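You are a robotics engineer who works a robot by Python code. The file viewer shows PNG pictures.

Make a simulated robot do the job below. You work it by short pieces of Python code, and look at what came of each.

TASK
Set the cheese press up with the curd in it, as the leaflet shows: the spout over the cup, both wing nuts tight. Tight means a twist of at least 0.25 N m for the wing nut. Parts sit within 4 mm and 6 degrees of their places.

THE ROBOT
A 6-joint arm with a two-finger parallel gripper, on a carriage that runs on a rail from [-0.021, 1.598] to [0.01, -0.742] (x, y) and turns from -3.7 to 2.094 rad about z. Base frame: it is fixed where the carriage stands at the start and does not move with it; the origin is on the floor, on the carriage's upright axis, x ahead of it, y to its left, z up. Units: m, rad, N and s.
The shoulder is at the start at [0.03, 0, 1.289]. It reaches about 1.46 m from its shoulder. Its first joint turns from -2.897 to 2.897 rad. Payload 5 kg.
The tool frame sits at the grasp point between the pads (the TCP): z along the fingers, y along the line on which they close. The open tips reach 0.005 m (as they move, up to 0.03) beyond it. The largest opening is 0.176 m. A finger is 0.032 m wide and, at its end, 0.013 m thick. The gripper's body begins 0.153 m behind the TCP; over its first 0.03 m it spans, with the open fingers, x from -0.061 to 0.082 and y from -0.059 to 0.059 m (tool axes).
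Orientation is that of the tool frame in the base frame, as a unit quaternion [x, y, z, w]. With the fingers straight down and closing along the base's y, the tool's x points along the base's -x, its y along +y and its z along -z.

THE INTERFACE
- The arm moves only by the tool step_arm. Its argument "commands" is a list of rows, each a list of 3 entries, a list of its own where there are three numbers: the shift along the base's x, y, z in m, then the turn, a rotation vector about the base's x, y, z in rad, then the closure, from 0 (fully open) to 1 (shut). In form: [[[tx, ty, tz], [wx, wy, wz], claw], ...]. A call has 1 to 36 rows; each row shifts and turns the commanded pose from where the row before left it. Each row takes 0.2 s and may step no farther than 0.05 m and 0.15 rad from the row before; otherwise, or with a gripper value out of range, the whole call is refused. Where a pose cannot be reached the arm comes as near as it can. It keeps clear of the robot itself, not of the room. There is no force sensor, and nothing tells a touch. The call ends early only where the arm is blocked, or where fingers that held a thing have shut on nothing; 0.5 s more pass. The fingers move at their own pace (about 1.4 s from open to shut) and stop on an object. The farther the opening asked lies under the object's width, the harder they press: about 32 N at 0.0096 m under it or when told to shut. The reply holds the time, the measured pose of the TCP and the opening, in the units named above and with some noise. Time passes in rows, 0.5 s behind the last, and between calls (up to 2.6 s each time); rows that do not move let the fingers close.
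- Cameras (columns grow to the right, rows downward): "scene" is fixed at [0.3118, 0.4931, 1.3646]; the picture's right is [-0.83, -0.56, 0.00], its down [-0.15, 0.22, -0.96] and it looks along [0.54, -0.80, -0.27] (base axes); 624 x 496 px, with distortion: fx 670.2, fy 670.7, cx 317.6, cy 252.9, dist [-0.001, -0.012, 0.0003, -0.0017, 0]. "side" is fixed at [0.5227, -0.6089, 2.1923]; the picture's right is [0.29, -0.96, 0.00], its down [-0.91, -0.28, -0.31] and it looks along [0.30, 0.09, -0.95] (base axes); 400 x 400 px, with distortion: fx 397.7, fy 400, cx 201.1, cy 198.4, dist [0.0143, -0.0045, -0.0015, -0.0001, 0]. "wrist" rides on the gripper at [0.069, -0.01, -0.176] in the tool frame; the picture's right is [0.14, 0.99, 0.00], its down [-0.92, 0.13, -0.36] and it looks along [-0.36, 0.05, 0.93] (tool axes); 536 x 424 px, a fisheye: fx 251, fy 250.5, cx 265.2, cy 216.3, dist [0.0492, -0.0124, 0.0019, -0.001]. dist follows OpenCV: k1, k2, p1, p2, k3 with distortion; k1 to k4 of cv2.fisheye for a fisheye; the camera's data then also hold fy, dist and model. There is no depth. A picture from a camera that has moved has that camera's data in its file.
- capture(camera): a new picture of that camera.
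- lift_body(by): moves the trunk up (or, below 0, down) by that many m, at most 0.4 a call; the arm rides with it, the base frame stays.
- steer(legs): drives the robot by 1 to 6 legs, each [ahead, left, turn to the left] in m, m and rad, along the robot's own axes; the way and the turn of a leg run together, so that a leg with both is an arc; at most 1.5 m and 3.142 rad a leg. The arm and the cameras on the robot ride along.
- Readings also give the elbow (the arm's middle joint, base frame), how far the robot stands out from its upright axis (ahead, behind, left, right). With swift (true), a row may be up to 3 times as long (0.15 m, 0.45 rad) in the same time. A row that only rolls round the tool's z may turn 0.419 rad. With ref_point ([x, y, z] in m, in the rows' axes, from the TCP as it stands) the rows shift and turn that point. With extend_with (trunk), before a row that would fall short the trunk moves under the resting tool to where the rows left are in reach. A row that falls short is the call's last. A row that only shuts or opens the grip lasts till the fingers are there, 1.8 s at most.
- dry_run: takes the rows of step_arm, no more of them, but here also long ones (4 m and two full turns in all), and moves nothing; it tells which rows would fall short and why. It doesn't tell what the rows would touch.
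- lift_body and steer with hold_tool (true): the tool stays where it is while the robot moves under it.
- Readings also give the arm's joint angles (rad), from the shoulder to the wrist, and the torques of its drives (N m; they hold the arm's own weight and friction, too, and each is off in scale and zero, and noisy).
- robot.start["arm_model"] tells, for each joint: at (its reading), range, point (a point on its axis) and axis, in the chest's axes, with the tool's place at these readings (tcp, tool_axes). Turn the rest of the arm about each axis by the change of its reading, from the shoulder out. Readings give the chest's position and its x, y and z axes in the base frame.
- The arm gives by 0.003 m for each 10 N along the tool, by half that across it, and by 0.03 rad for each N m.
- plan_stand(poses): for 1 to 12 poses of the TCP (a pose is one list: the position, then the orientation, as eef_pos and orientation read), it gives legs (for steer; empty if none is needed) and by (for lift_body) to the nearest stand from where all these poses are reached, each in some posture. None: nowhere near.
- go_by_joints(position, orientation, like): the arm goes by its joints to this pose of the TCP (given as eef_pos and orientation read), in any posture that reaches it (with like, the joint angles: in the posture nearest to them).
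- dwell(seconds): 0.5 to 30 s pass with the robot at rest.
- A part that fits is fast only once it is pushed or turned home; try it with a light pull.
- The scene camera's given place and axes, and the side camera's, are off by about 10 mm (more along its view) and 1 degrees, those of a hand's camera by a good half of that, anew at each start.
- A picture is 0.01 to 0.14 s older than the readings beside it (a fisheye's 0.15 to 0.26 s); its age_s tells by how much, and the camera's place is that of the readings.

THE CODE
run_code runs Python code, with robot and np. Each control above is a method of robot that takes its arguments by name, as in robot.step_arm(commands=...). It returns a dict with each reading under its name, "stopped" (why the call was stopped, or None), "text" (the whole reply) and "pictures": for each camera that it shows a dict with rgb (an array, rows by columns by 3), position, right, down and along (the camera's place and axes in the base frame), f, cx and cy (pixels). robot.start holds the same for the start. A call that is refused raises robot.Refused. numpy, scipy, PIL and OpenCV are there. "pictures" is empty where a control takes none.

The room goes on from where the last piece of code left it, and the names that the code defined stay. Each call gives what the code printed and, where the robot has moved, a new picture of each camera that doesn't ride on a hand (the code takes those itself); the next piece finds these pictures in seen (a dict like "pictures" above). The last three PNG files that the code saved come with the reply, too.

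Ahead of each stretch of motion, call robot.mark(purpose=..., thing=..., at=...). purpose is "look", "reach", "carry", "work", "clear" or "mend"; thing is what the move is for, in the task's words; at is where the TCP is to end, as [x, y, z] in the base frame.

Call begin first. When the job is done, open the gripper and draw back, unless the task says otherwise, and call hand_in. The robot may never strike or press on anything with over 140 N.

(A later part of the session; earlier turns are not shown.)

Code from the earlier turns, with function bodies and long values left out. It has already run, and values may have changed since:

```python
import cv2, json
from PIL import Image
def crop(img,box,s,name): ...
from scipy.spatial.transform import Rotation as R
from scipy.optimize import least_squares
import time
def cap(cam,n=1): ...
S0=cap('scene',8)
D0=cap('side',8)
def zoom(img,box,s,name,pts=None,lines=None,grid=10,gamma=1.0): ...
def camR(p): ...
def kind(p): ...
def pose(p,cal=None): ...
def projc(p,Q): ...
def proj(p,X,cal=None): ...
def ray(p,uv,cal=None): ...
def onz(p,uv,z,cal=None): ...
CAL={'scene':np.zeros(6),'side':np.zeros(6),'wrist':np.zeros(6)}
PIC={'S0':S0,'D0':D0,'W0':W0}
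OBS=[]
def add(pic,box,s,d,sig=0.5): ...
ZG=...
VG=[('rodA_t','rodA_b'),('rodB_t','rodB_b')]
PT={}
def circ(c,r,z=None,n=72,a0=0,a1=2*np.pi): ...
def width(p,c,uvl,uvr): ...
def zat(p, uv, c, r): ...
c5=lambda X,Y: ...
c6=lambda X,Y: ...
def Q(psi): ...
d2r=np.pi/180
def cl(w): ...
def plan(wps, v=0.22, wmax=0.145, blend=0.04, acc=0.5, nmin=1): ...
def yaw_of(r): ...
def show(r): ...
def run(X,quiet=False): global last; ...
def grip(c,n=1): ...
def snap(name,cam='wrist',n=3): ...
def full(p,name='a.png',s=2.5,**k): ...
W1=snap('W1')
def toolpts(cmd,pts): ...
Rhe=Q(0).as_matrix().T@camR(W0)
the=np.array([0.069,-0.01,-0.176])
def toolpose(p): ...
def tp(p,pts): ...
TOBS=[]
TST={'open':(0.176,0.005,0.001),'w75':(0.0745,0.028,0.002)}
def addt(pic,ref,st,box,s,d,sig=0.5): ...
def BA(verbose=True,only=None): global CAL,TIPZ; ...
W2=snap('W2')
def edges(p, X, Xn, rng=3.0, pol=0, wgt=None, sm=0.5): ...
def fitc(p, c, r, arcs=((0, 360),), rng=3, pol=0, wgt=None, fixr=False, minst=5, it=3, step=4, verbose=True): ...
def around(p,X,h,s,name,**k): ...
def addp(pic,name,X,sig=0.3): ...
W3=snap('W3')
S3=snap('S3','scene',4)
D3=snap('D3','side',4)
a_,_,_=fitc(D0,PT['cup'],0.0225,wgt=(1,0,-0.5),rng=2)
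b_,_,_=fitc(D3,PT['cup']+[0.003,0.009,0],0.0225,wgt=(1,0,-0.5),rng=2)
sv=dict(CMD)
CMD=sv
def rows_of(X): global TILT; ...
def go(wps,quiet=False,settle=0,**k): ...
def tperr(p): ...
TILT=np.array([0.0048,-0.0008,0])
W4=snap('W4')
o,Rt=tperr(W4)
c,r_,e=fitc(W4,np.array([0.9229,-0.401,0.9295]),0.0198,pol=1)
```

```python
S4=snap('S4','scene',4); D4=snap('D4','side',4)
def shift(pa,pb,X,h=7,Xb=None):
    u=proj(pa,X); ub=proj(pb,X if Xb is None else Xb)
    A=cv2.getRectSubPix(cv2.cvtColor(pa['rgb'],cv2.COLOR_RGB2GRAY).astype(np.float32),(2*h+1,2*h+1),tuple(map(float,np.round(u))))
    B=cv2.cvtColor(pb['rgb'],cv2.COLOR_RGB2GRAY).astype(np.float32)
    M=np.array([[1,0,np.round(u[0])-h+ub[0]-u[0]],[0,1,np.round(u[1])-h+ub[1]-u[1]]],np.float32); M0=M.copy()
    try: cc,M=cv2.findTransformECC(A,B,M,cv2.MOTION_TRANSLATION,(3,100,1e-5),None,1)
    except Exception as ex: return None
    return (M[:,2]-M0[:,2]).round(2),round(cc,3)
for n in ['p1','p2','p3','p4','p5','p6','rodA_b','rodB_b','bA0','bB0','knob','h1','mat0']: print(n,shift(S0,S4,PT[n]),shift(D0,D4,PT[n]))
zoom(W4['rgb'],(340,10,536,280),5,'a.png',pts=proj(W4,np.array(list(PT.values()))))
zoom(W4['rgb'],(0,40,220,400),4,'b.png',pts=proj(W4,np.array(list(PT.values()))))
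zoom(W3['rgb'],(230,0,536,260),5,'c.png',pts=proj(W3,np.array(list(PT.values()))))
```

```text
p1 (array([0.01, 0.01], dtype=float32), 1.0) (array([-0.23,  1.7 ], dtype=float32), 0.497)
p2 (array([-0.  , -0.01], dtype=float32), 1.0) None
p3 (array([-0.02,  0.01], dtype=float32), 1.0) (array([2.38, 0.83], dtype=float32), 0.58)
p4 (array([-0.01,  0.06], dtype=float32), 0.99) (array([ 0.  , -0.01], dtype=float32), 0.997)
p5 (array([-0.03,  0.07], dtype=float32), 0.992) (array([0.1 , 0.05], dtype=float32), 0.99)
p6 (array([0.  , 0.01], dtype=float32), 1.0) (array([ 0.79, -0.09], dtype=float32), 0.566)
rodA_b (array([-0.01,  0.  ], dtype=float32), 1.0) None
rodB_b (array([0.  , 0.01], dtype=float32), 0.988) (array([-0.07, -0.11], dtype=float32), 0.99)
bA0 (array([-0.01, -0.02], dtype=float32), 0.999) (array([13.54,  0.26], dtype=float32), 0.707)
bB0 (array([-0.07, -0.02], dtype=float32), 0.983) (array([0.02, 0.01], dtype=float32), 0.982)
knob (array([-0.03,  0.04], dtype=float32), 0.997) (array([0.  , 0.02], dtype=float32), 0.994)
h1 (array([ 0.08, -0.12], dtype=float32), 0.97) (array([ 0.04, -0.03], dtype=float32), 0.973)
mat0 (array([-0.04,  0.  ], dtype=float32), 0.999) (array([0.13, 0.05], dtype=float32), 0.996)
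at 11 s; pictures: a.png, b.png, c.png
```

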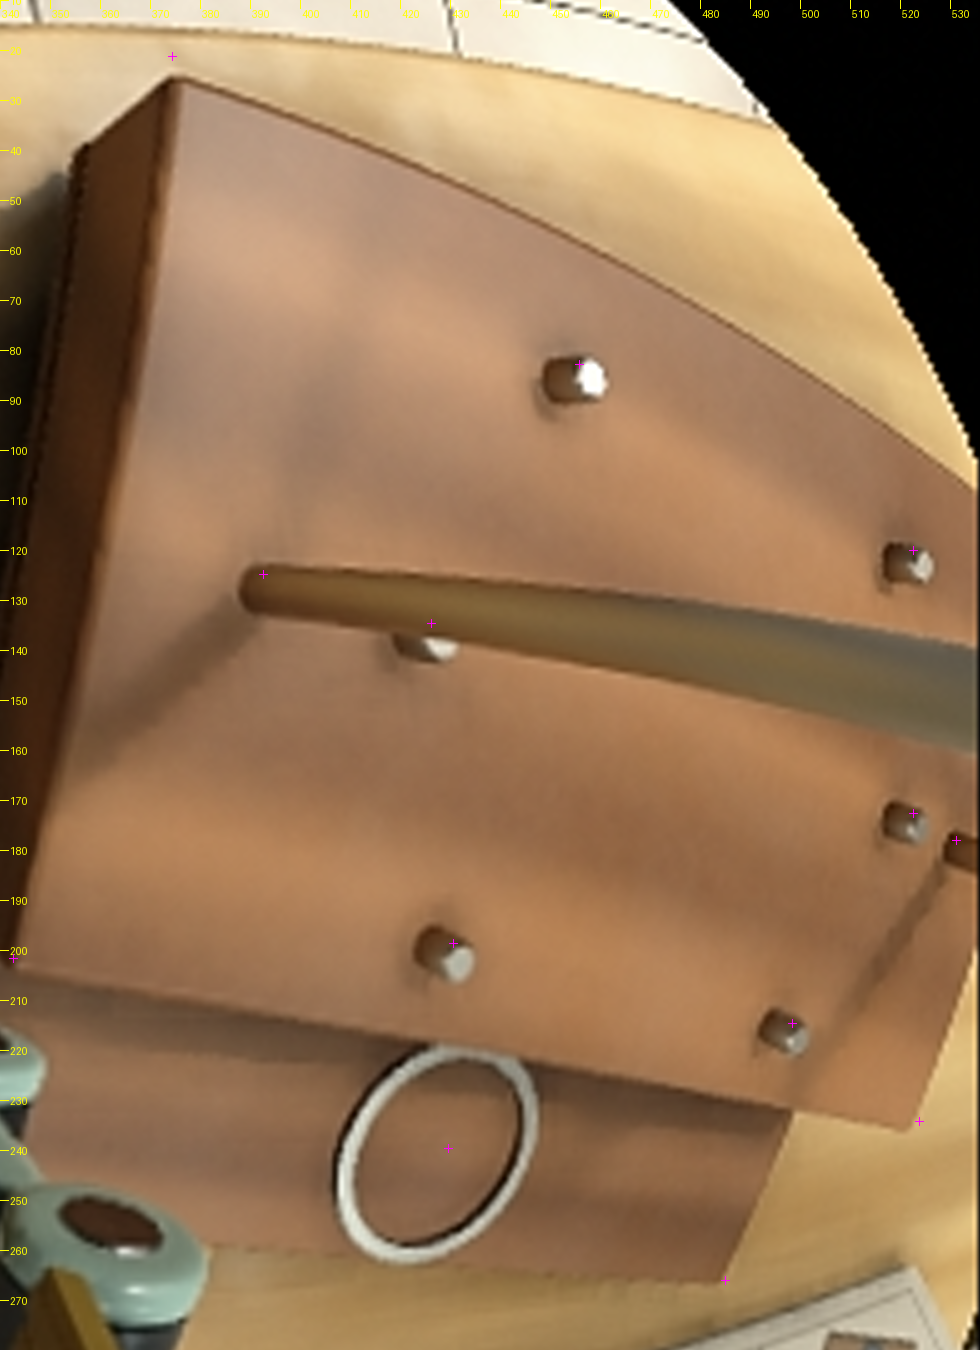

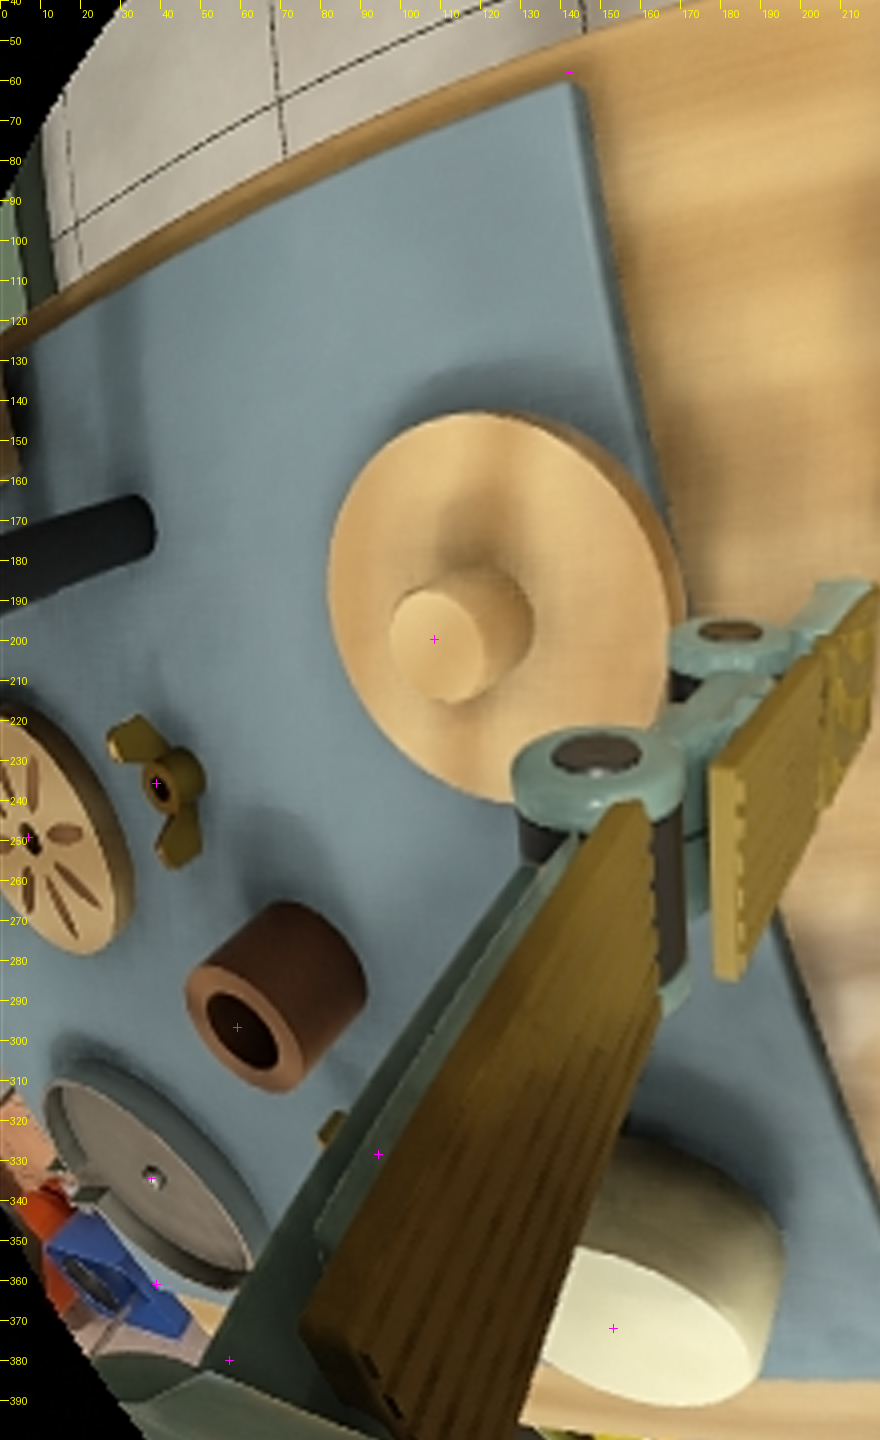

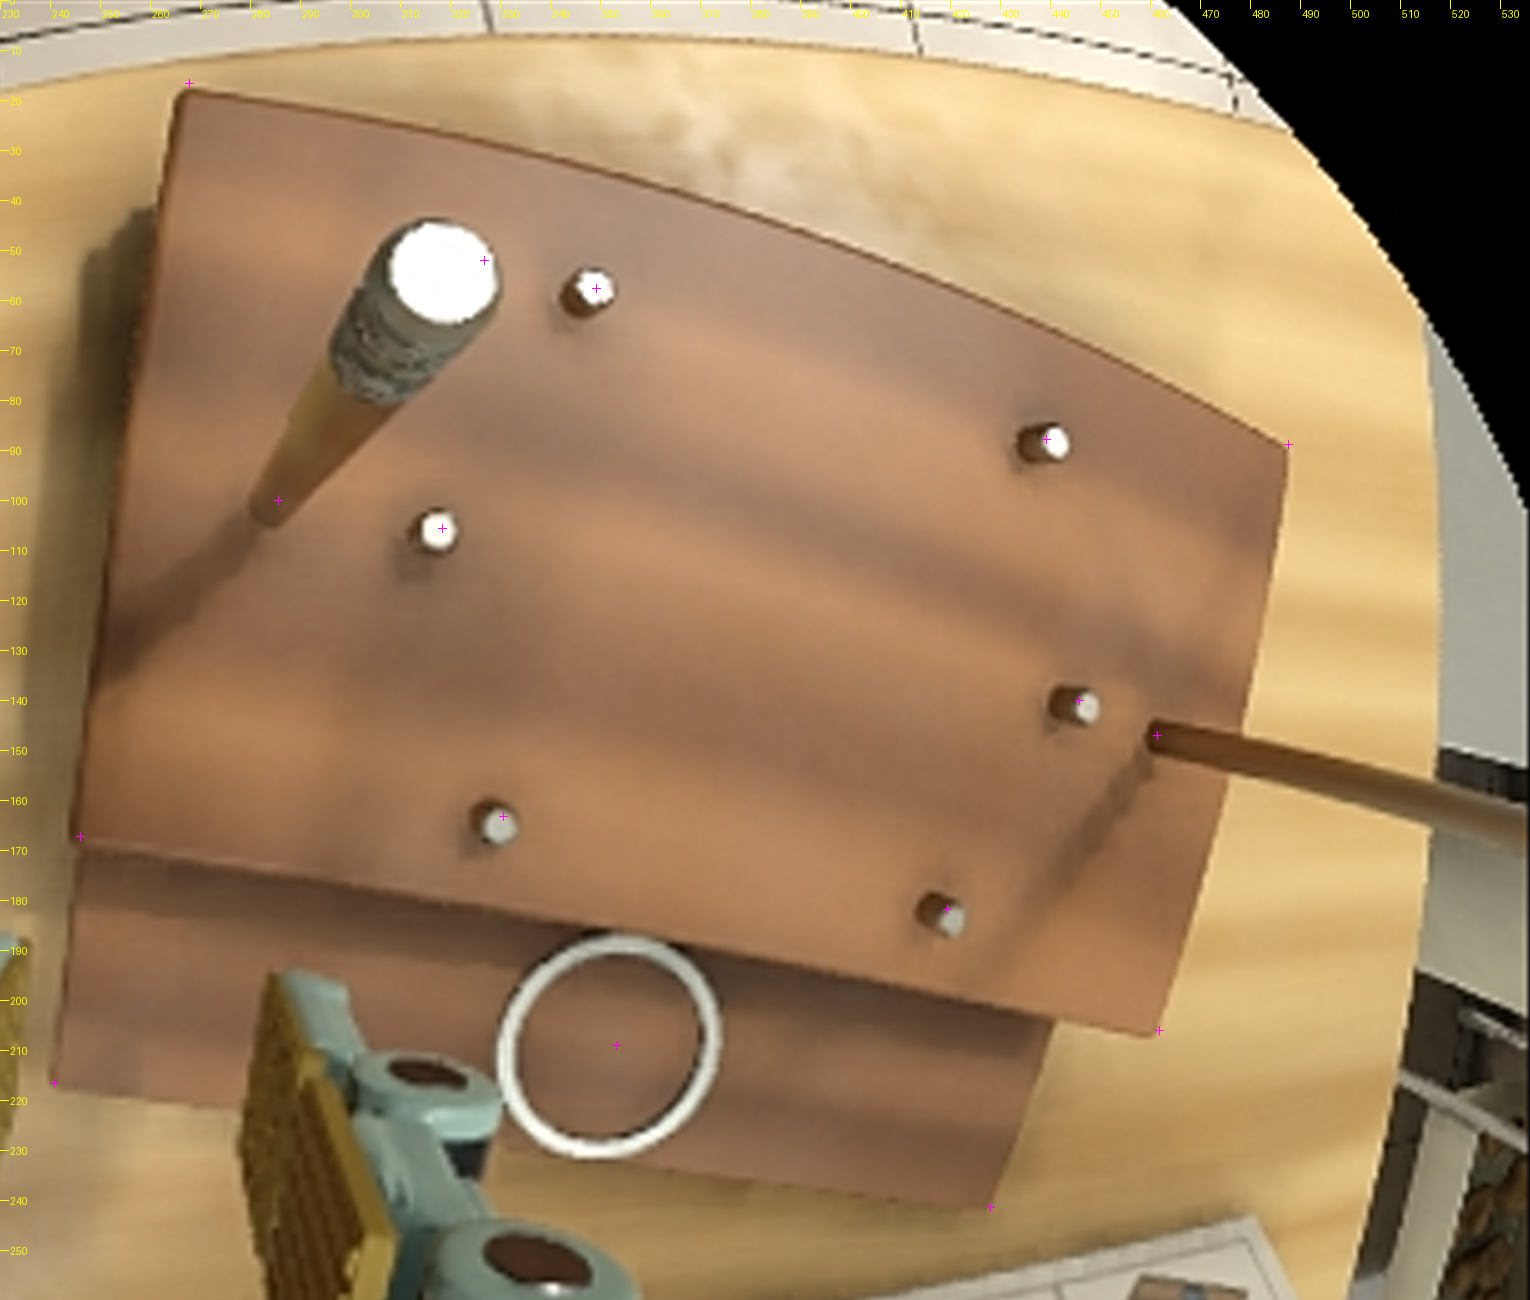

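```python
def pose(p,cal=None):
    cal=cal or CAL; c=cal[kind(p)]; R0=p.get('R0')
    if R0 is None: R0=p['R0']=camR(p)
    o,M=np.array(p['position'])+R0@c[:3], R0@R.from_rotvec(c[3:6]).as_matrix()
    d=p.get('d')
    if d is not None: o=o+d[:3]; M=R.from_rotvec(d[3:]).as_matrix()@M
    return o,M
def toolpose(p):
    d=p.get('d',np.zeros(6)); R0=p.get('R0')
    if R0 is None: R0=p['R0']=camR(p)
    Rt=R.from_rotvec(d[3:]).as_matrix()@R0@Rhe.T; return np.array(p['position'])+d[:3]-Rt@the,Rt
def BA(verbose=True,only=None):
    global CAL
    names=sorted({o[1] for o in OBS}); idx={n:i for i,n in enumerate(names)}
    for n in names:
        if n not in PT:
            o=[o for o in OBS if o[1]==n][0]; PT[n]=onz(PIC[o[0]],o[2],0.95)
    sts=list(TST); t0=np.r_[0.016,np.array([TST[s][:2] for s in sts]).ravel()]; ts=np.r_[0.0004,np.array([[0.0006,TST[s][2]] for s in sts]).ravel()]
    N=18+3*len(names); N2=N+len(t0)
    by={}
    for o in OBS: by.setdefault(o[0],[]).append(o)
    wp=[k for k in by if kind(PIC[k])=='wrist']
    x0=np.r_[CAL['scene'],CAL['side'],CAL['wrist'],np.concatenate([PT[n] for n in names]),t0,np.concatenate([PIC[k].get('d',np.zeros(6)) for k in wp])]
    by={k:(np.array([idx[o[1]] for o in v]),np.array([o[2] for o in v]),np.array([o[3] for o in v])) for k,v in by.items()}
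    pr=np.r_[[.007,.007,.012],[.012]*3,[.007,.007,.012],[.012]*3,[.005,.005,.009],[.007]*3]
    ds=np.concatenate([np.r_[[.0008]*3,[.001]*3]*PIC[k].get('loose',1) for k in wp])
    def tres(cal,t):
        out=[]; TP={k:toolpose(PIC[k]) for k in {o[1] for o in TOBS}}
        for pic,ref,sx,sy,st,uv,sg in TOBS:
            j=1+2*sts.index(st); o,Rt=TP[ref]; out.append((proj(PIC[pic],o+Rt@[sx*t[0],sy*t[j]/2,t[j+1]],cal)-uv)/sg)
        return np.concatenate(out)
    def f(x):
        for j,k in enumerate(wp): PIC[k]['d']=x[N2+6*j:N2+6*j+6].copy()
        cal={'scene':x[:6],'side':x[6:12],'wrist':x[12:18]}; X=x[18:N].reshape(-1,3); r=[]
        for k,(i,uv,sg) in by.items(): r.append(((proj(PIC[k],X[i],cal)-uv)/sg[:,None]).ravel())
        r+=[x[:18]/pr,(x[N:N2]-t0)/ts,tres(cal,x[N:N2]),x[N2:]/ds]
        for g in ZG:
            z=X[[idx[n] for n in g if n in idx],2]; r.append((z-z.mean())/0.0005)
        for a,b in VG: r.append((X[idx[a],:2]-X[idx[b],:2])/0.0003)
        return np.concatenate(r)
    s=least_squares(f,x0,loss='soft_l1',f_scale=2,x_scale=0.01,max_nfev=15); x=s.x; f(x)
    CAL={'scene':x[:6],'side':x[6:12],'wrist':x[12:18]}
    C=np.linalg.pinv(s.jac.T@s.jac); sd=np.sqrt(np.diag(C))
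    for n in names: PT[n]=x[18+3*idx[n]:21+3*idx[n]]
    if verbose:
        print({k:v.round(4) for k,v in CAL.items()},sd[12:18].round(4)); print('tool',sts,x[N:N2].round(4),tres(CAL,x[N:N2]).round(1))
        for k in wp: print(k,(PIC[k]['d']*1000).round(1), ((toolpose(PIC[k])[0]-PIC[k]['cmd']['p'])*1000).round(1) if 'cmd' in PIC[k] else '')
        for n in (only or names): print(n,PT[n].round(4),(sd[18+3*idx[n]:21+3*idx[n]]*1000).round(1),[(o[0],tuple((proj(PIC[o[0]],PT[n])-o[2]).round(1).tolist())) for o in OBS if o[1]==n and np.abs(proj(PIC[o[0]],PT[n])-o[2]).max()>0.5])
W3['loose']=2
add('W3',(230,0),5,dict(rodB_t=(443,272),rodB_b=(268,508),p4t=(595,287),p3t=(1055,442),p2t=(1087,707),p1t=(951,919),p6t=(500,828),p5t=(438,530),rodA_b=(1159,736),bB1=(70,846),lB=(52,1087),lA=(989,1211),bA1=(1156,1039),bA0=(1290,447),bB0=(179,89)),0.35)
add('W4',(340,10),5,dict(p4t=(592,379),p3t=(921,566),p2t=(915,827),p1t=(795,1038),p6t=(458,961),rodB_b=(258,588),bA1=(910,1133),lA=(723,1282),bB0=(177,76)),0.35)
add('W4',(0,40),4,dict(knob=(436,646),nut2=(162,790),disc=(33,841),spacer=(243,1031),traypin=(152,1178),mat0=(572,82)),0.4)
add('W2',(355,70),6,dict(p4t=(579,110),p3t=(956,313),p2t=(957,607),p1t=(819,843),p6t=(434,750)),0.35)
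add('W1',(340,130),7,dict(p4t=(507,506),p3t=(812,567),p5t=(368,697),p2t=(798,756),p6t=(372,895),p1t=(674,918)),0.4)
add('S0',(110,230),6,dict(p1t=(501,724),p2t=(533,818),p3t=(730,871),p4t=(1083,756),p5t=(1025,664),p6t=(843,624)),0.6)
add('W3',(0,0),2.5,dict(knob=(190,433),nut2=(69,522),spacer=(102,648),traypin=(66,757),nut1=(176,728),mat0=(262,165)),0.8)
for k in ('W3','W4'):
    c1,_,_=fitc(PIC[k],PT['ring']+[0,-0.002,0],0.0272,pol=-1); c2,_,_=fitc(PIC[k],c1,0.0237,pol=1); addp(k,'ring',(c1+c2)/2,0.2)
ZG.append([f'p{i}t' for i in range(1,7)]); VG+=[(f'p{i}',f'p{i}t') for i in range(1,7)]
TST['w38']=(0.0382,0.0298,0.0006)
addt('W3','W3','w38',(202,158),10,{(1,-1):(343,295),(1,1):(815,359),(-1,1):(753,716)},0.4)
addt('S3','W3','w38',(220,230),9,{(-1,-1):(456,590),(1,-1):(563,641)},0.5)
t=time.time(); BA(); print(time.time()-t)
o,Rt=tperr(W4); c,r_,e=fitc(W4,np.array([0.9229,-0.401,0.9295]),0.0198,pol=1)
```

```text
circle [ 0.9906 -0.2238  0.0275] z 0.9147 n 90 / 90 med px 0.1
circle [ 0.9905 -0.2239  0.0236] z 0.9147 n 90 / 90 med px 0.09
circle [ 0.9907 -0.2245  0.0271] z 0.9147 n 83 / 90 med px 0.1
circle [ 0.9908 -0.2245  0.0233] z 0.9147 n 90 / 90 med px 0.1
{'scene': array([ 0.0008, -0.0048,  0.0019, -0.0136,  0.005 , -0.0141]), 'side': array([ 0.0033,  0.0034, -0.0141, -0.0019,  0.0065,  0.0041]), 'wrist': array([ 0.0065, -0.0023,  0.01  ,  0.0066,  0.0013,  0.0001])} [0.0003 0.0004 0.0008 0.0014 0.0014 0.0014]
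tool ['open', 'w75', 'w38'] [0.016  0.1764 0.0042 0.0743 0.0294 0.0385 0.03  ] [-0.4 -0.  -0.2 -0.1 -0.9  0.2 -0.9  0.   0.7 -0.6 -0.4 -0.6  1.1 -0.4 -0.2 -0.1  0.1 -0.4 -1.2 -0.8 -0.2  0.1 -0.1 -0.2  0.1  0.2 -1.5  0.2 -2.  -0.5]
W0 [ 0.1  0.2 -0.1  0.2  0.2  0.2] 
W1 [ 0.2  0.4 -0.4 -0.1 -0.5  0.5] [ 0.8  1.  -0.6]
W2 [ 0.9 -0.6 -0.2 -0.1  0.7 -0.9] [ 1.   0.2 -0.6]
W3 [ 0.2  2.8 -0.6 -5.1  0.  -0.8] [ -38.  -101.3   46.8]
W4 [-1.5 -0.4  0.9  0.8 -0.3  0.6] [-1.4 -1.1 -0.2]
bA0 [ 0.8541 -0.0503  0.947 ] [0.9 1.2 1.1] []
bA1 [ 0.9935 -0.0893  0.9468] [1.  1.2 1.1] [('S0', (-0.6, -1.3))]
bB0 [ 0.7844 -0.2944  0.9469] [0.7 0.7 1. ] [('D0', (-0.0, -0.6)), ('W0', (-0.6, 0.6)), ('W3', (0.5, 0.0)), ('W4', (-0.8, -0.2))]
bB1 [ 0.9228 -0.3349  0.947 ] [0.8 0.7 1.1] [('W2', (-0.1, 0.7))]
cup [ 0.922  -0.4113  0.9286] [0.8 0.6 1.3] []
curd [ 1.11   -0.5634  0.9572] [1.6 1.1 1.5] []
disc [ 0.9345 -0.7751  0.9215] [1.  1.7 1.4] []
h1 [ 0.7965 -0.7216  0.936 ] [1.  1.2 1.3] []
h2 [ 0.7996 -0.9217  0.9362] [1.2 1.7 1.4] []
knob [ 0.8925 -0.5296  0.9453] [0.7 0.8 1.2] [('W0', (0.3, 1.3)), ('W2', (-0.5, -0.2)), ('W3', (-0.7, 0.7))]
lA [ 1.0555 -0.1069  0.9087] [1.1 1.2 1.2] [('W2', (-0.2, -0.5))]
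lB [ 0.9846 -0.353   0.9086] [1.  0.8 1.4] []
leafR [ 1.083  -0.4115  0.8981] [1.3 0.9 1.3] [('W2', (0.1, -0.7))]
mat0 [ 0.7729 -0.4878  0.9065] [0.7 0.7 1.2] [('W3', (-1.8, -0.1))]
mat2 [ 1.217  -0.9523  0.9065] [2.7 2.4 1.4] []
mould [ 0.9082 -0.9102  0.9937] [1.4 1.9 1.6] [('S0', (0.2, 0.5))]
nut1 [ 1.0692 -0.6578  0.923 ] [1.4 1.3 1.3] []
nut2 [ 0.9223 -0.676   0.9231] [0.9 1.4 1.3] [('W3', (0.3, 0.7))]
p1 [ 0.9557 -0.1594  0.952 ] [0.9 0.9 1. ] []
p1t [ 0.9557 -0.1594  0.9557] [0.8 0.9 1. ] [('S0', (0.3, 0.6))]
p2 [ 0.9133 -0.1255  0.9521] [0.8 1.  1. ] []
p2t [ 0.9133 -0.1255  0.9558] [0.8 1.  1. ] [('W4', (0.6, 0.1)), ('S0', (0.2, 0.8))]
p3 [ 0.8592 -0.1315  0.9521] [0.8 1.  1. ] []
p3t [ 0.8593 -0.1315  0.956 ] [0.8 1.  1. ] []
p4 [ 0.8315 -0.2276  0.9519] [0.7 0.8 1. ] []
p4t [ 0.8315 -0.2276  0.9561] [0.7 0.8 1. ] []
p5 [ 0.8738 -0.2617  0.9521] [0.7 0.7 1. ] []
p5t [ 0.8737 -0.2618  0.9561] [0.7 0.7 1. ] []
p6 [ 0.9279 -0.2557  0.952 ] [0.8 0.7 1. ] []
p6t [ 0.928  -0.2557  0.9559] [0.7 0.7 1. ] []
ring [ 0.9916 -0.2222  0.9127] [1.  0.9 1.3] []
rodA_b [ 0.9214 -0.0968  0.9474] [0.9 1.1 1.1] [('W0', (-0.0, -0.5))]
rodA_t [ 0.9214 -0.0969  1.1048] [0.9 1.1 1. ] [('D0', (-0.6, -0.1))]
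rodB_b [ 0.8656 -0.29    0.9471] [0.7 0.6 1. ] [('W0', (-0.2, -0.7))]
rodB_t [ 0.8656 -0.2898  1.1054] [0.7 0.6 1. ] []
sl1 [ 0.8444 -0.6616  1.028 ] [1.2 1.4 1.2] []
sl2 [ 0.844  -0.7168  1.028 ] [1.  1.3 1.2] []
spacer [ 0.9942 -0.6567  0.9488] [1.  1.2 1.3] []
tab1 [ 0.7645 -0.9708  0.8978] [1.2 1.8 1.4] []
tab2 [ 1.2997 -0.9629  0.8979] [2.4 2.3 1.4] [('W0', (0.1, -0.6))]
traypin [ 1.108  -0.8417  0.9178] [1.5 2.  1.5] [('W3', (-0.5, 0.6))]
3.062312602996826
tcp [ 0.9215 -0.4023  0.9658] off mm [-1.41 -1.14 -0.19] mrad [-2.6  1.8  0.8]
circle [ 0.9233 -0.4016  0.0197] z 0.9295 n 81 / 90 med px 0.11
at 11 s; pictures: none, as the robot has not moved
```

```python
OFF=np.array([-0.0012,-0.0011,-0.0005])
go([(np.array([0.9235,-0.4016,0.9355])-OFF,)],v=0.1)
grip(1.0)
W5=snap('W5'); S5=snap('S5','scene',4); o,Rt=tperr(W5)
w=last['grip_width']/2
zoom(S5['rgb'],(260,250,360,350),11,'b.png',pts=proj(S5,tp(W5,[[sx*.016,sy*w,z] for sx in(-1,1) for sy in(-1,1) for z in (0.0298,)])))
around(W5,o-[0,0,0.0],70,8,'c.png',pts=proj(W5,tp(W5,[[sx*.016,sy*w,z] for sx in(-1,1) for sy in(-1,1) for z in (0.0298,)])))
```

```text
t 12.1 cmd [ 0.9247 -0.4005  0.936 ] -16.0 err mm [-1.5 -1.1  0.3] mrad [ 1.7 -2.3  0.3] w 0.0634 q [0.422, 1.094, 0.0, 1.203, 0.002, 0.845, -0.147] tau [-1.5, -80.8, 1.6, -16.16, 0.01, 0.04, -0.05] chest [-0.001, 0.0007, 1.2888] 
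t 13.2 cmd [ 0.9247 -0.4005  0.936 ] -16.0 err mm [-1.5 -0.9  0.5] mrad [ 1.7 -2.3  0.3] w 0.0434 q [0.422, 1.093, 0.0, 1.204, 0.003, 0.843, -0.147] tau [-1.4, -80.12, 1.71, -16.21, -0.01, -0.03, -0.03] chest [-0.0009, 0.0008, 1.2888] 
tcp [ 0.9237 -0.4004  0.9367] off mm [-0.98  0.09  0.72] mrad [ 1.2 -1.9 -0.3]
c.png box (186, 152) s 8
at 13 s; pictures: scene, side, b.png, c.png
```

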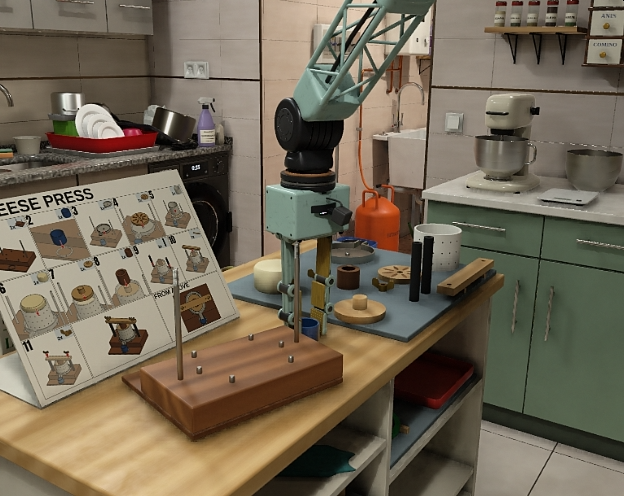

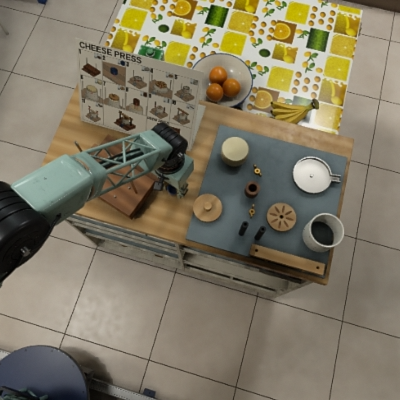

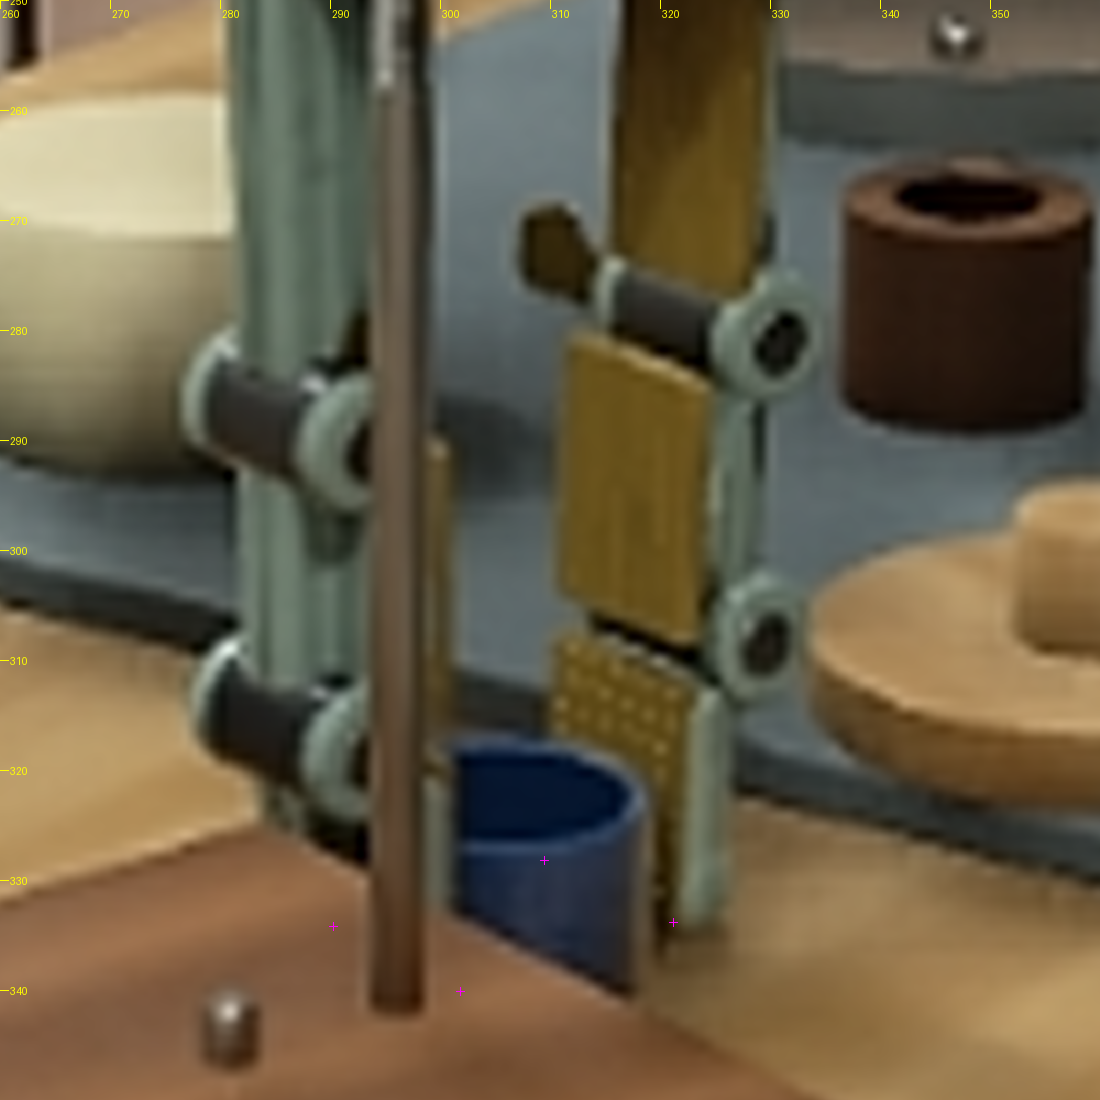

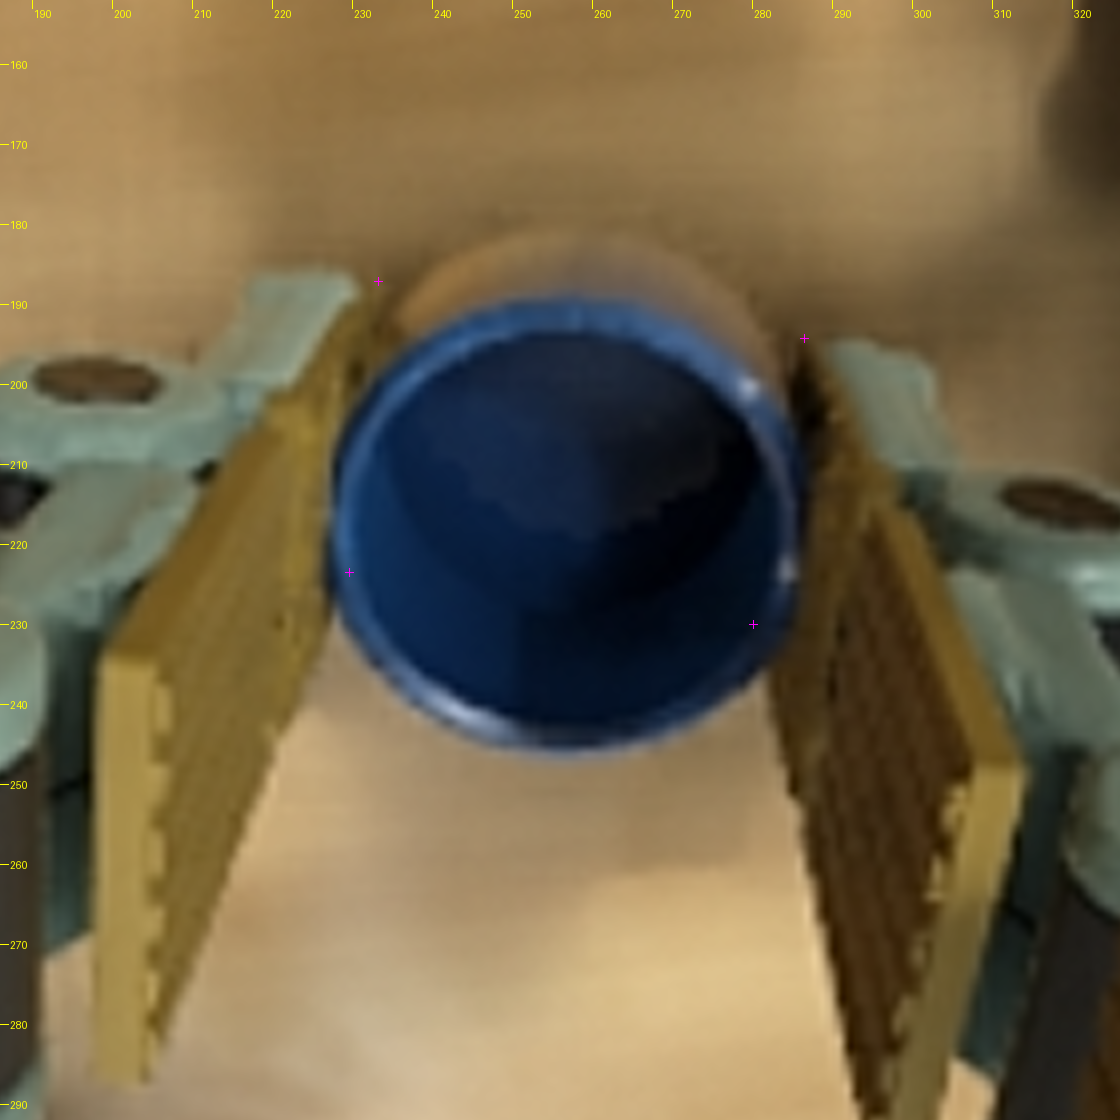

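```python
robot.mark(purpose='carry',thing='cup',at=[0.9916,-0.2222,0.946])
go([(CMD['p']+[0,0,0.02],)],v=0.06,acc=0.2)
W6=snap('W6'); o,Rt=tperr(W6)
around(W6,o-[0,0,0.0],70,8,'c.png')
for p in (W5,W6):
    o,Rt=toolpose(p); c,r_,e=fitc(p,o-[0,0,0.0075],0.0198,pol=1); print(Rt.T@(c-o))
```

```text
t 14.3 cmd [ 0.9247 -0.4005  0.956 ] -16.0 err mm [-0.9 -0.7 -0.7] mrad [ 1.7 -2.3  0.3] w 0.0434 q [0.422, 1.073, 0.0, 1.206, 0.003, 0.862, -0.147] tau [-1.79, -80.58, 1.55, -16.36, 0.06, 0.02, -0.01] chest [-0.0008, 0.0008, 1.2888] 
tcp [ 0.923  -0.4003  0.9574] off mm [-1.68  0.2   1.43] mrad [ 1.9 -0.7  1. ]
c.png box (186, 152) s 8
circle [ 0.9237 -0.4003  0.0199] z 0.9292 n 82 / 90 med px 0.1
[0.00002997 0.00012976 0.0075002 ]
circle [ 0.923  -0.4001  0.0199] z 0.9499 n 84 / 90 med px 0.1
[0.00004909 0.00013371 0.00750028]
at 14 s; pictures: scene, side, c.png
```

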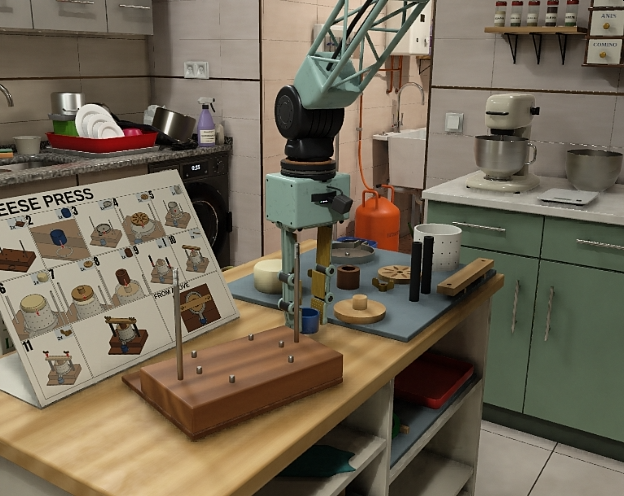

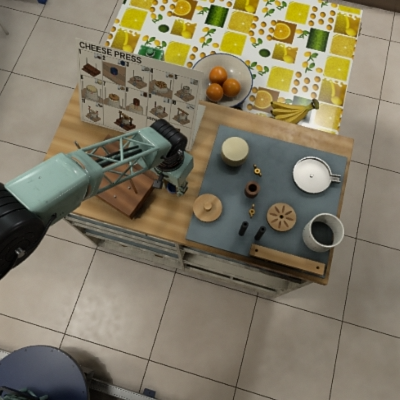

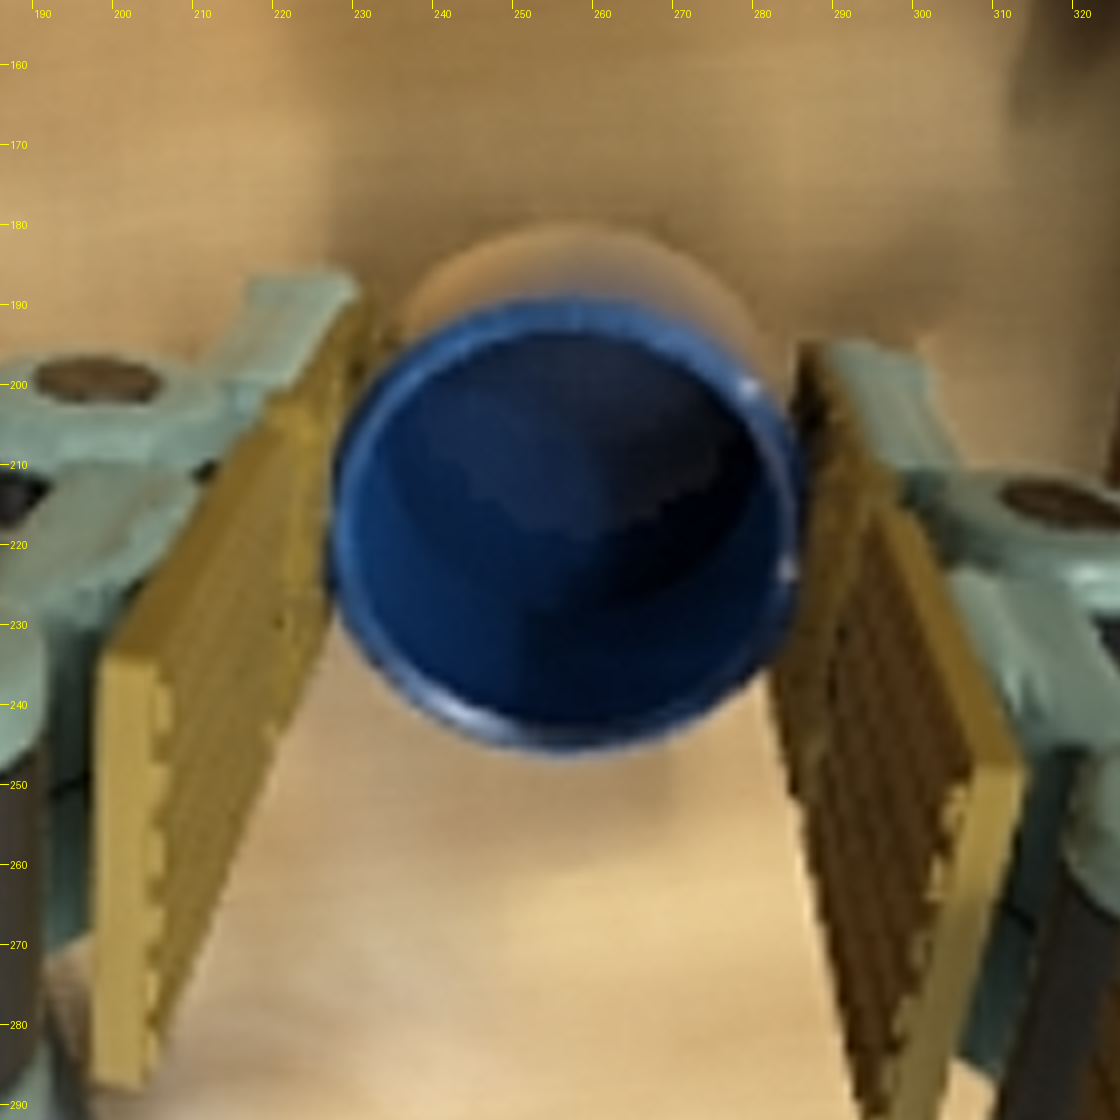

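```python
OFF=np.array([-0.0012,-0.0005,0.0003])
go([((0.926,-0.4005,1.005),),(np.array([0.9916,-0.2222,1.005])-OFF,),(np.array([0.9916,-0.2222,0.962])-OFF,)],blend=0.025,v=0.15,acc=0.3)
W7=snap('W7'); o,Rt=tperr(W7)
full(W7,pts=proj(W7,np.array(list(PT.values()))))
around(W7,o-[0,0,0.02],60,9,'c.png',lines=[proj(W7,circ(PT['ring'],0.0255)),proj(W7,circ(o-[0,0,0.037],0.022))])
```

```text
t 17.1 cmd [ 0.9928 -0.2217  0.9617] -16.0 err mm [-1.2 -0.1 -1.5] mrad [ 1.7 -2.3  0.3] w 0.0434 q [0.229, 1.079, 0.0, 1.178, 0.003, 0.883, 0.049] tau [-1.82, -82.43, 1.47, -16.14, -0.08, -0.06, -0.02] chest [-0.0008, 0.0008, 1.2888] 
tcp [ 0.9911 -0.2224  0.9612] off mm [-1.71 -0.65 -0.46] mrad [-0.3 -3.3  1.6]
c.png box (197, 153) s 9
at 17 s; pictures: scene, side, a.png, c.png
```

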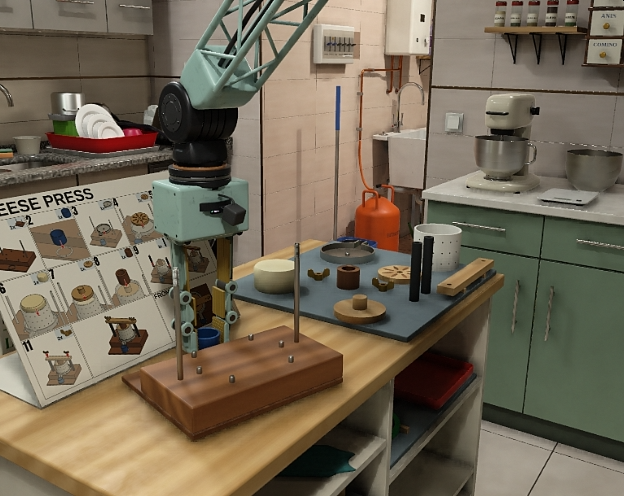

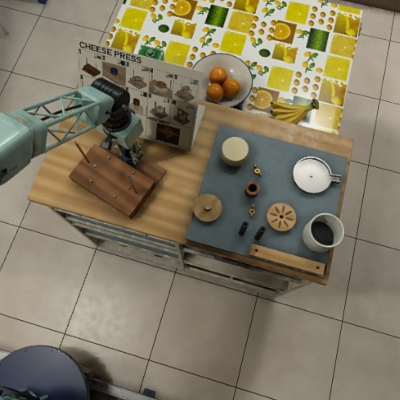

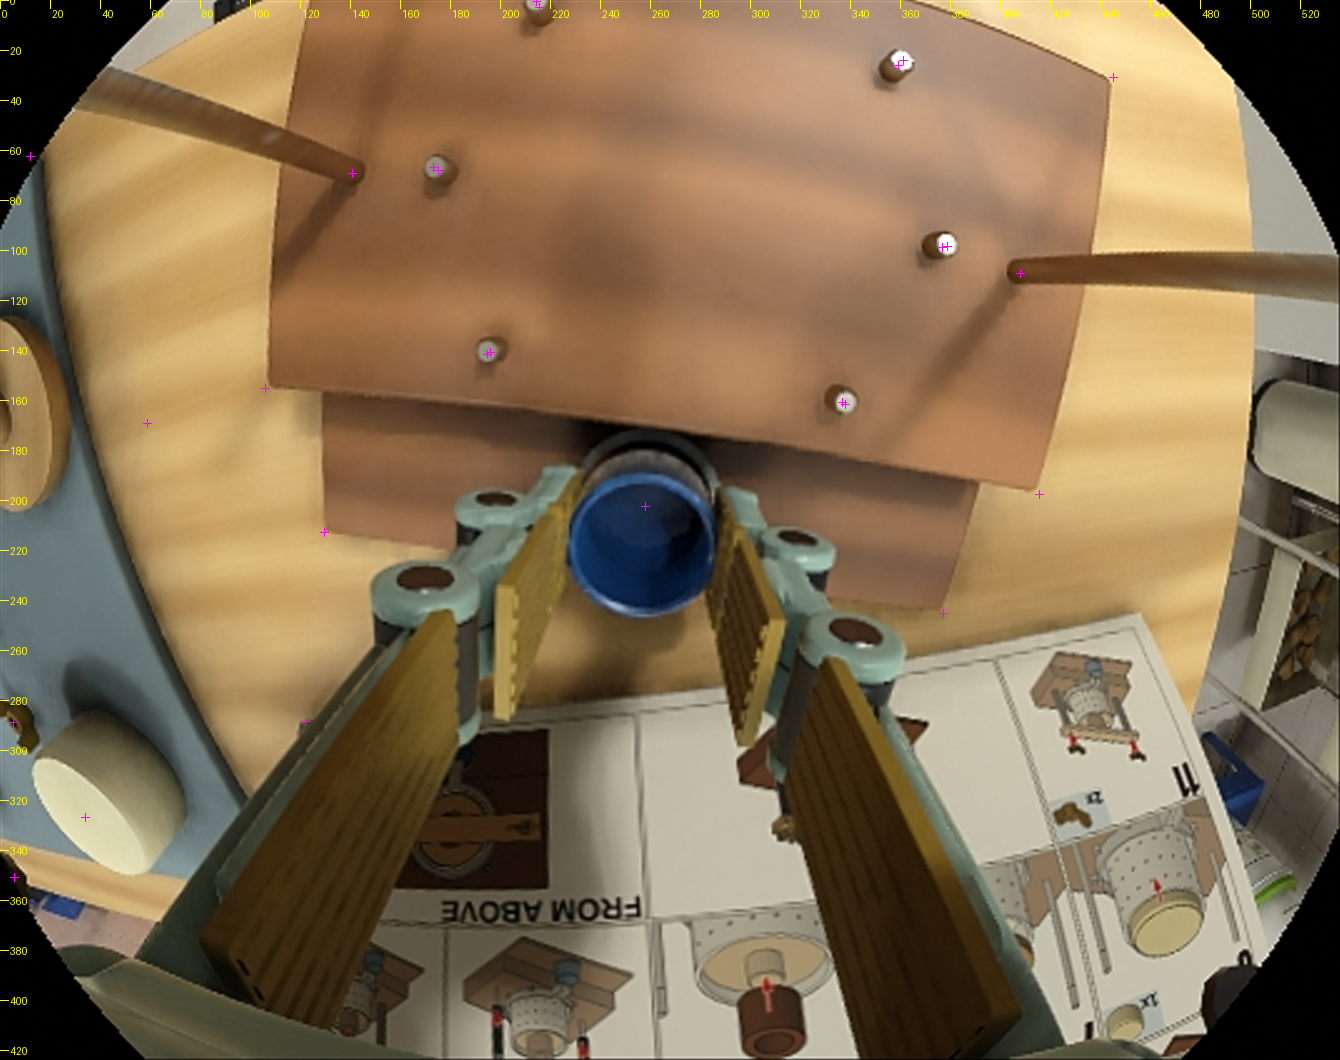

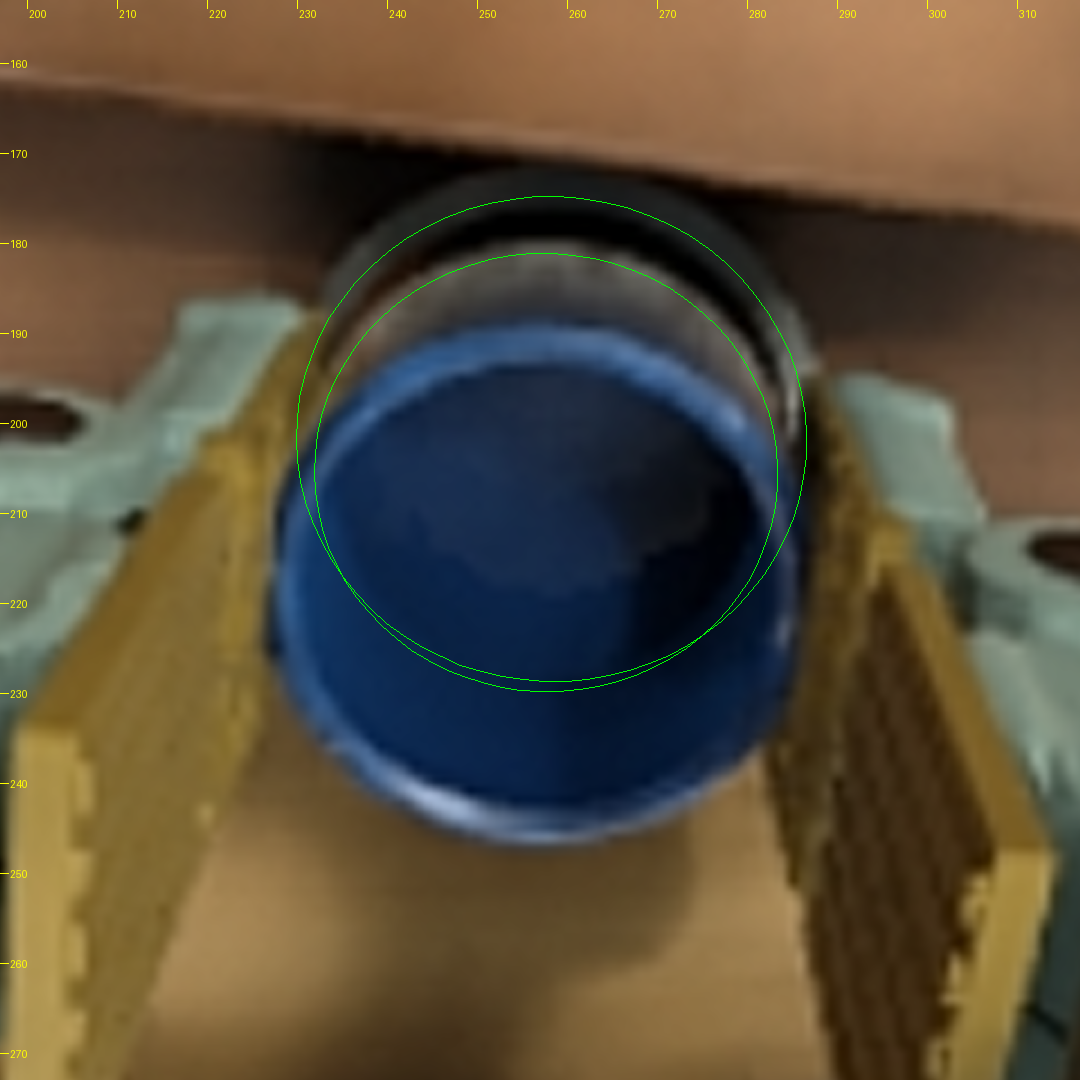

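```python
def pins(name,which=range(1,7),addobs=True):
    p=PIC[name]; out=[]
    for i in which:
        c,r_,e=fitc(p,PT[f'p{i}t'],0.0033,rng=2.5,wgt=(0,-0.3,-1),step=15,verbose=False)
        print(i,((c-PT[f'p{i}t'])*1000).round(2),round(r_*1000,2),len(e),end=' | '); out.append(e)
        if addobs: addp(name,f'p{i}t',c,0.3)
    print(); return np.concatenate(out)
e=pins('W7',[1,2,3,5,6])
c1,_,e1=fitc(W7,PT['ring'],0.0235,arcs=((100,230),),pol=1,fixr=True,minst=2); addp('W7','ring',c1,0.5)
add('W7',(0,0),2.5,dict(bB1=(267,386),lB=(323,531),lA=(942,609),bA1=(1037,490),bA0=(1111,80),rodB_b=(353,172),rodA_b=(1018,271)),0.7)
BA(only=['ring','rodA_t','rodB_t','lA','bA0'])
o,Rt=tperr(W7); c,r_,e2=fitc(W7,o-[0,0,0.0075],0.0198,pol=1); print(c-PT['ring'])
# leaflet plane, rectified
A=PT['leafR']; B=onz(S0,(188/4.5-0.4,160+1120/4.5-0.4),A[2]); print(A,B)
def tri(*obs):
    M=np.zeros((3,3)); b=np.zeros(3)
    for p,uv in obs:
        o,v=ray(p,uv); Pm=np.eye(3)-np.outer(v,v); M+=Pm; b+=Pm@o
    return np.linalg.solve(M,b)
T=tri((S0,(885/5-.4,160+45/5-.4)),(D0,(20+742/4-.4,30+172/4-.4))); print(T)
def rect(p,o,ex,ey,W,H,name):
    g=o+np.linspace(0,1,W)[None,:,None]*ex+np.linspace(0,1,H)[:,None,None]*ey
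    uv=proj(p,g.reshape(-1,3)).reshape(H,W,2).astype(np.float32); im=cv2.remap(p['rgb'],uv[...,0],uv[...,1],cv2.INTER_CUBIC)
    if name: Image.fromarray(im).save(name)
    return im
_=rect(W7,T+B-A,A-B,A-T,1400,1000,'a.png'); _=rect(W3,T+B-A,A-B,A-T,1400,1000,'b.png'); _=rect(S0,T+B-A,A-B,A-T,1400,1000,'c.png')
```

```text
1 [-0.8   0.03  0.  ] 2.81 24 | 2 [-0.78 -0.29  0.  ] 2.85 24 | 3 [-0.26 -0.48  0.  ] 2.92 24 | 5 [-0.18  0.38  0.  ] 2.8 24 | 6 [-0.84  0.25  0.  ] 2.78 24 | 
circle [ 0.9907 -0.222   0.0235] z 0.9127 n 33 / 33 med px 0.1
{'scene': array([ 0.001 , -0.0046,  0.0022, -0.0137,  0.005 , -0.0143]), 'side': array([ 0.0034,  0.0033, -0.0138, -0.0021,  0.0063,  0.0039]), 'wrist': array([ 0.0065, -0.0023,  0.01  ,  0.0071,  0.0017, -0.    ])} [0.0003 0.0004 0.0007 0.0014 0.0013 0.0013]
tool ['open', 'w75', 'w38'] [0.016  0.1764 0.0041 0.0743 0.0294 0.0385 0.03  ] [-0.4 -0.1 -0.2 -0.2 -1.   0.3 -1.   0.1  0.7 -0.6 -0.4 -0.6  1.1 -0.4 -0.2 -0.1  0.1 -0.4 -1.1 -0.8 -0.2  0.1 -0.1 -0.1  0.1  0.2 -1.5  0.2 -2.  -0.5]
W0 [ 0.1  0.1 -0.1  0.2  0.2  0.1] 
W1 [ 0.1  0.4 -0.6 -0.3 -0.5  0.6] [ 0.7  0.9 -0.8]
W2 [ 0.7 -0.6 -0.5 -0.1  0.8 -0.8] [ 0.8  0.3 -0.9]
W3 [-0.1  2.9 -0.8 -5.4  0.  -0.8] [ -38.2 -101.2   46.5]
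W4 [-1.7 -0.4  0.6  0.7 -0.3  0.8] [-1.6 -1.1 -0.5]
W7 [ 0.4 -0.   0.7  0.4 -0.1 -0.2] [-1.3 -0.6  0.3]
ring [ 0.9913 -0.2221  0.9124] [0.7 0.6 1.1] []
rodA_t [ 0.921  -0.0969  1.1046] [0.7 0.8 1. ] [('D0', (-0.6, -0.1))]
rodB_t [ 0.8653 -0.2898  1.1052] [0.5 0.5 0.9] []
lA [ 1.055  -0.1069  0.9086] [0.9 0.9 1.1] [('W2', (-0.1, -0.6)), ('W7', (0.0, 0.7))]
bA0 [ 0.854  -0.0503  0.9467] [0.7 0.9 1. ] [('W7', (0.2, -1.1))]
tcp [ 0.9915 -0.2223  0.962 ] off mm [-1.3  -0.63  0.29] mrad [ 0.1 -3.5  1.4]
circle [ 0.9916 -0.2222  0.0199] z 0.9545 n 81 / 90 med px 0.1
[ 0.00020478 -0.00008466  0.0420732 ]
[ 1.08270735 -0.41134682  0.89791387] [1.08357794 0.0084683  0.89791387]
[ 1.23294741 -0.41647472  1.16077152]
at 17 s; pictures: a.png, b.png, c.png
```

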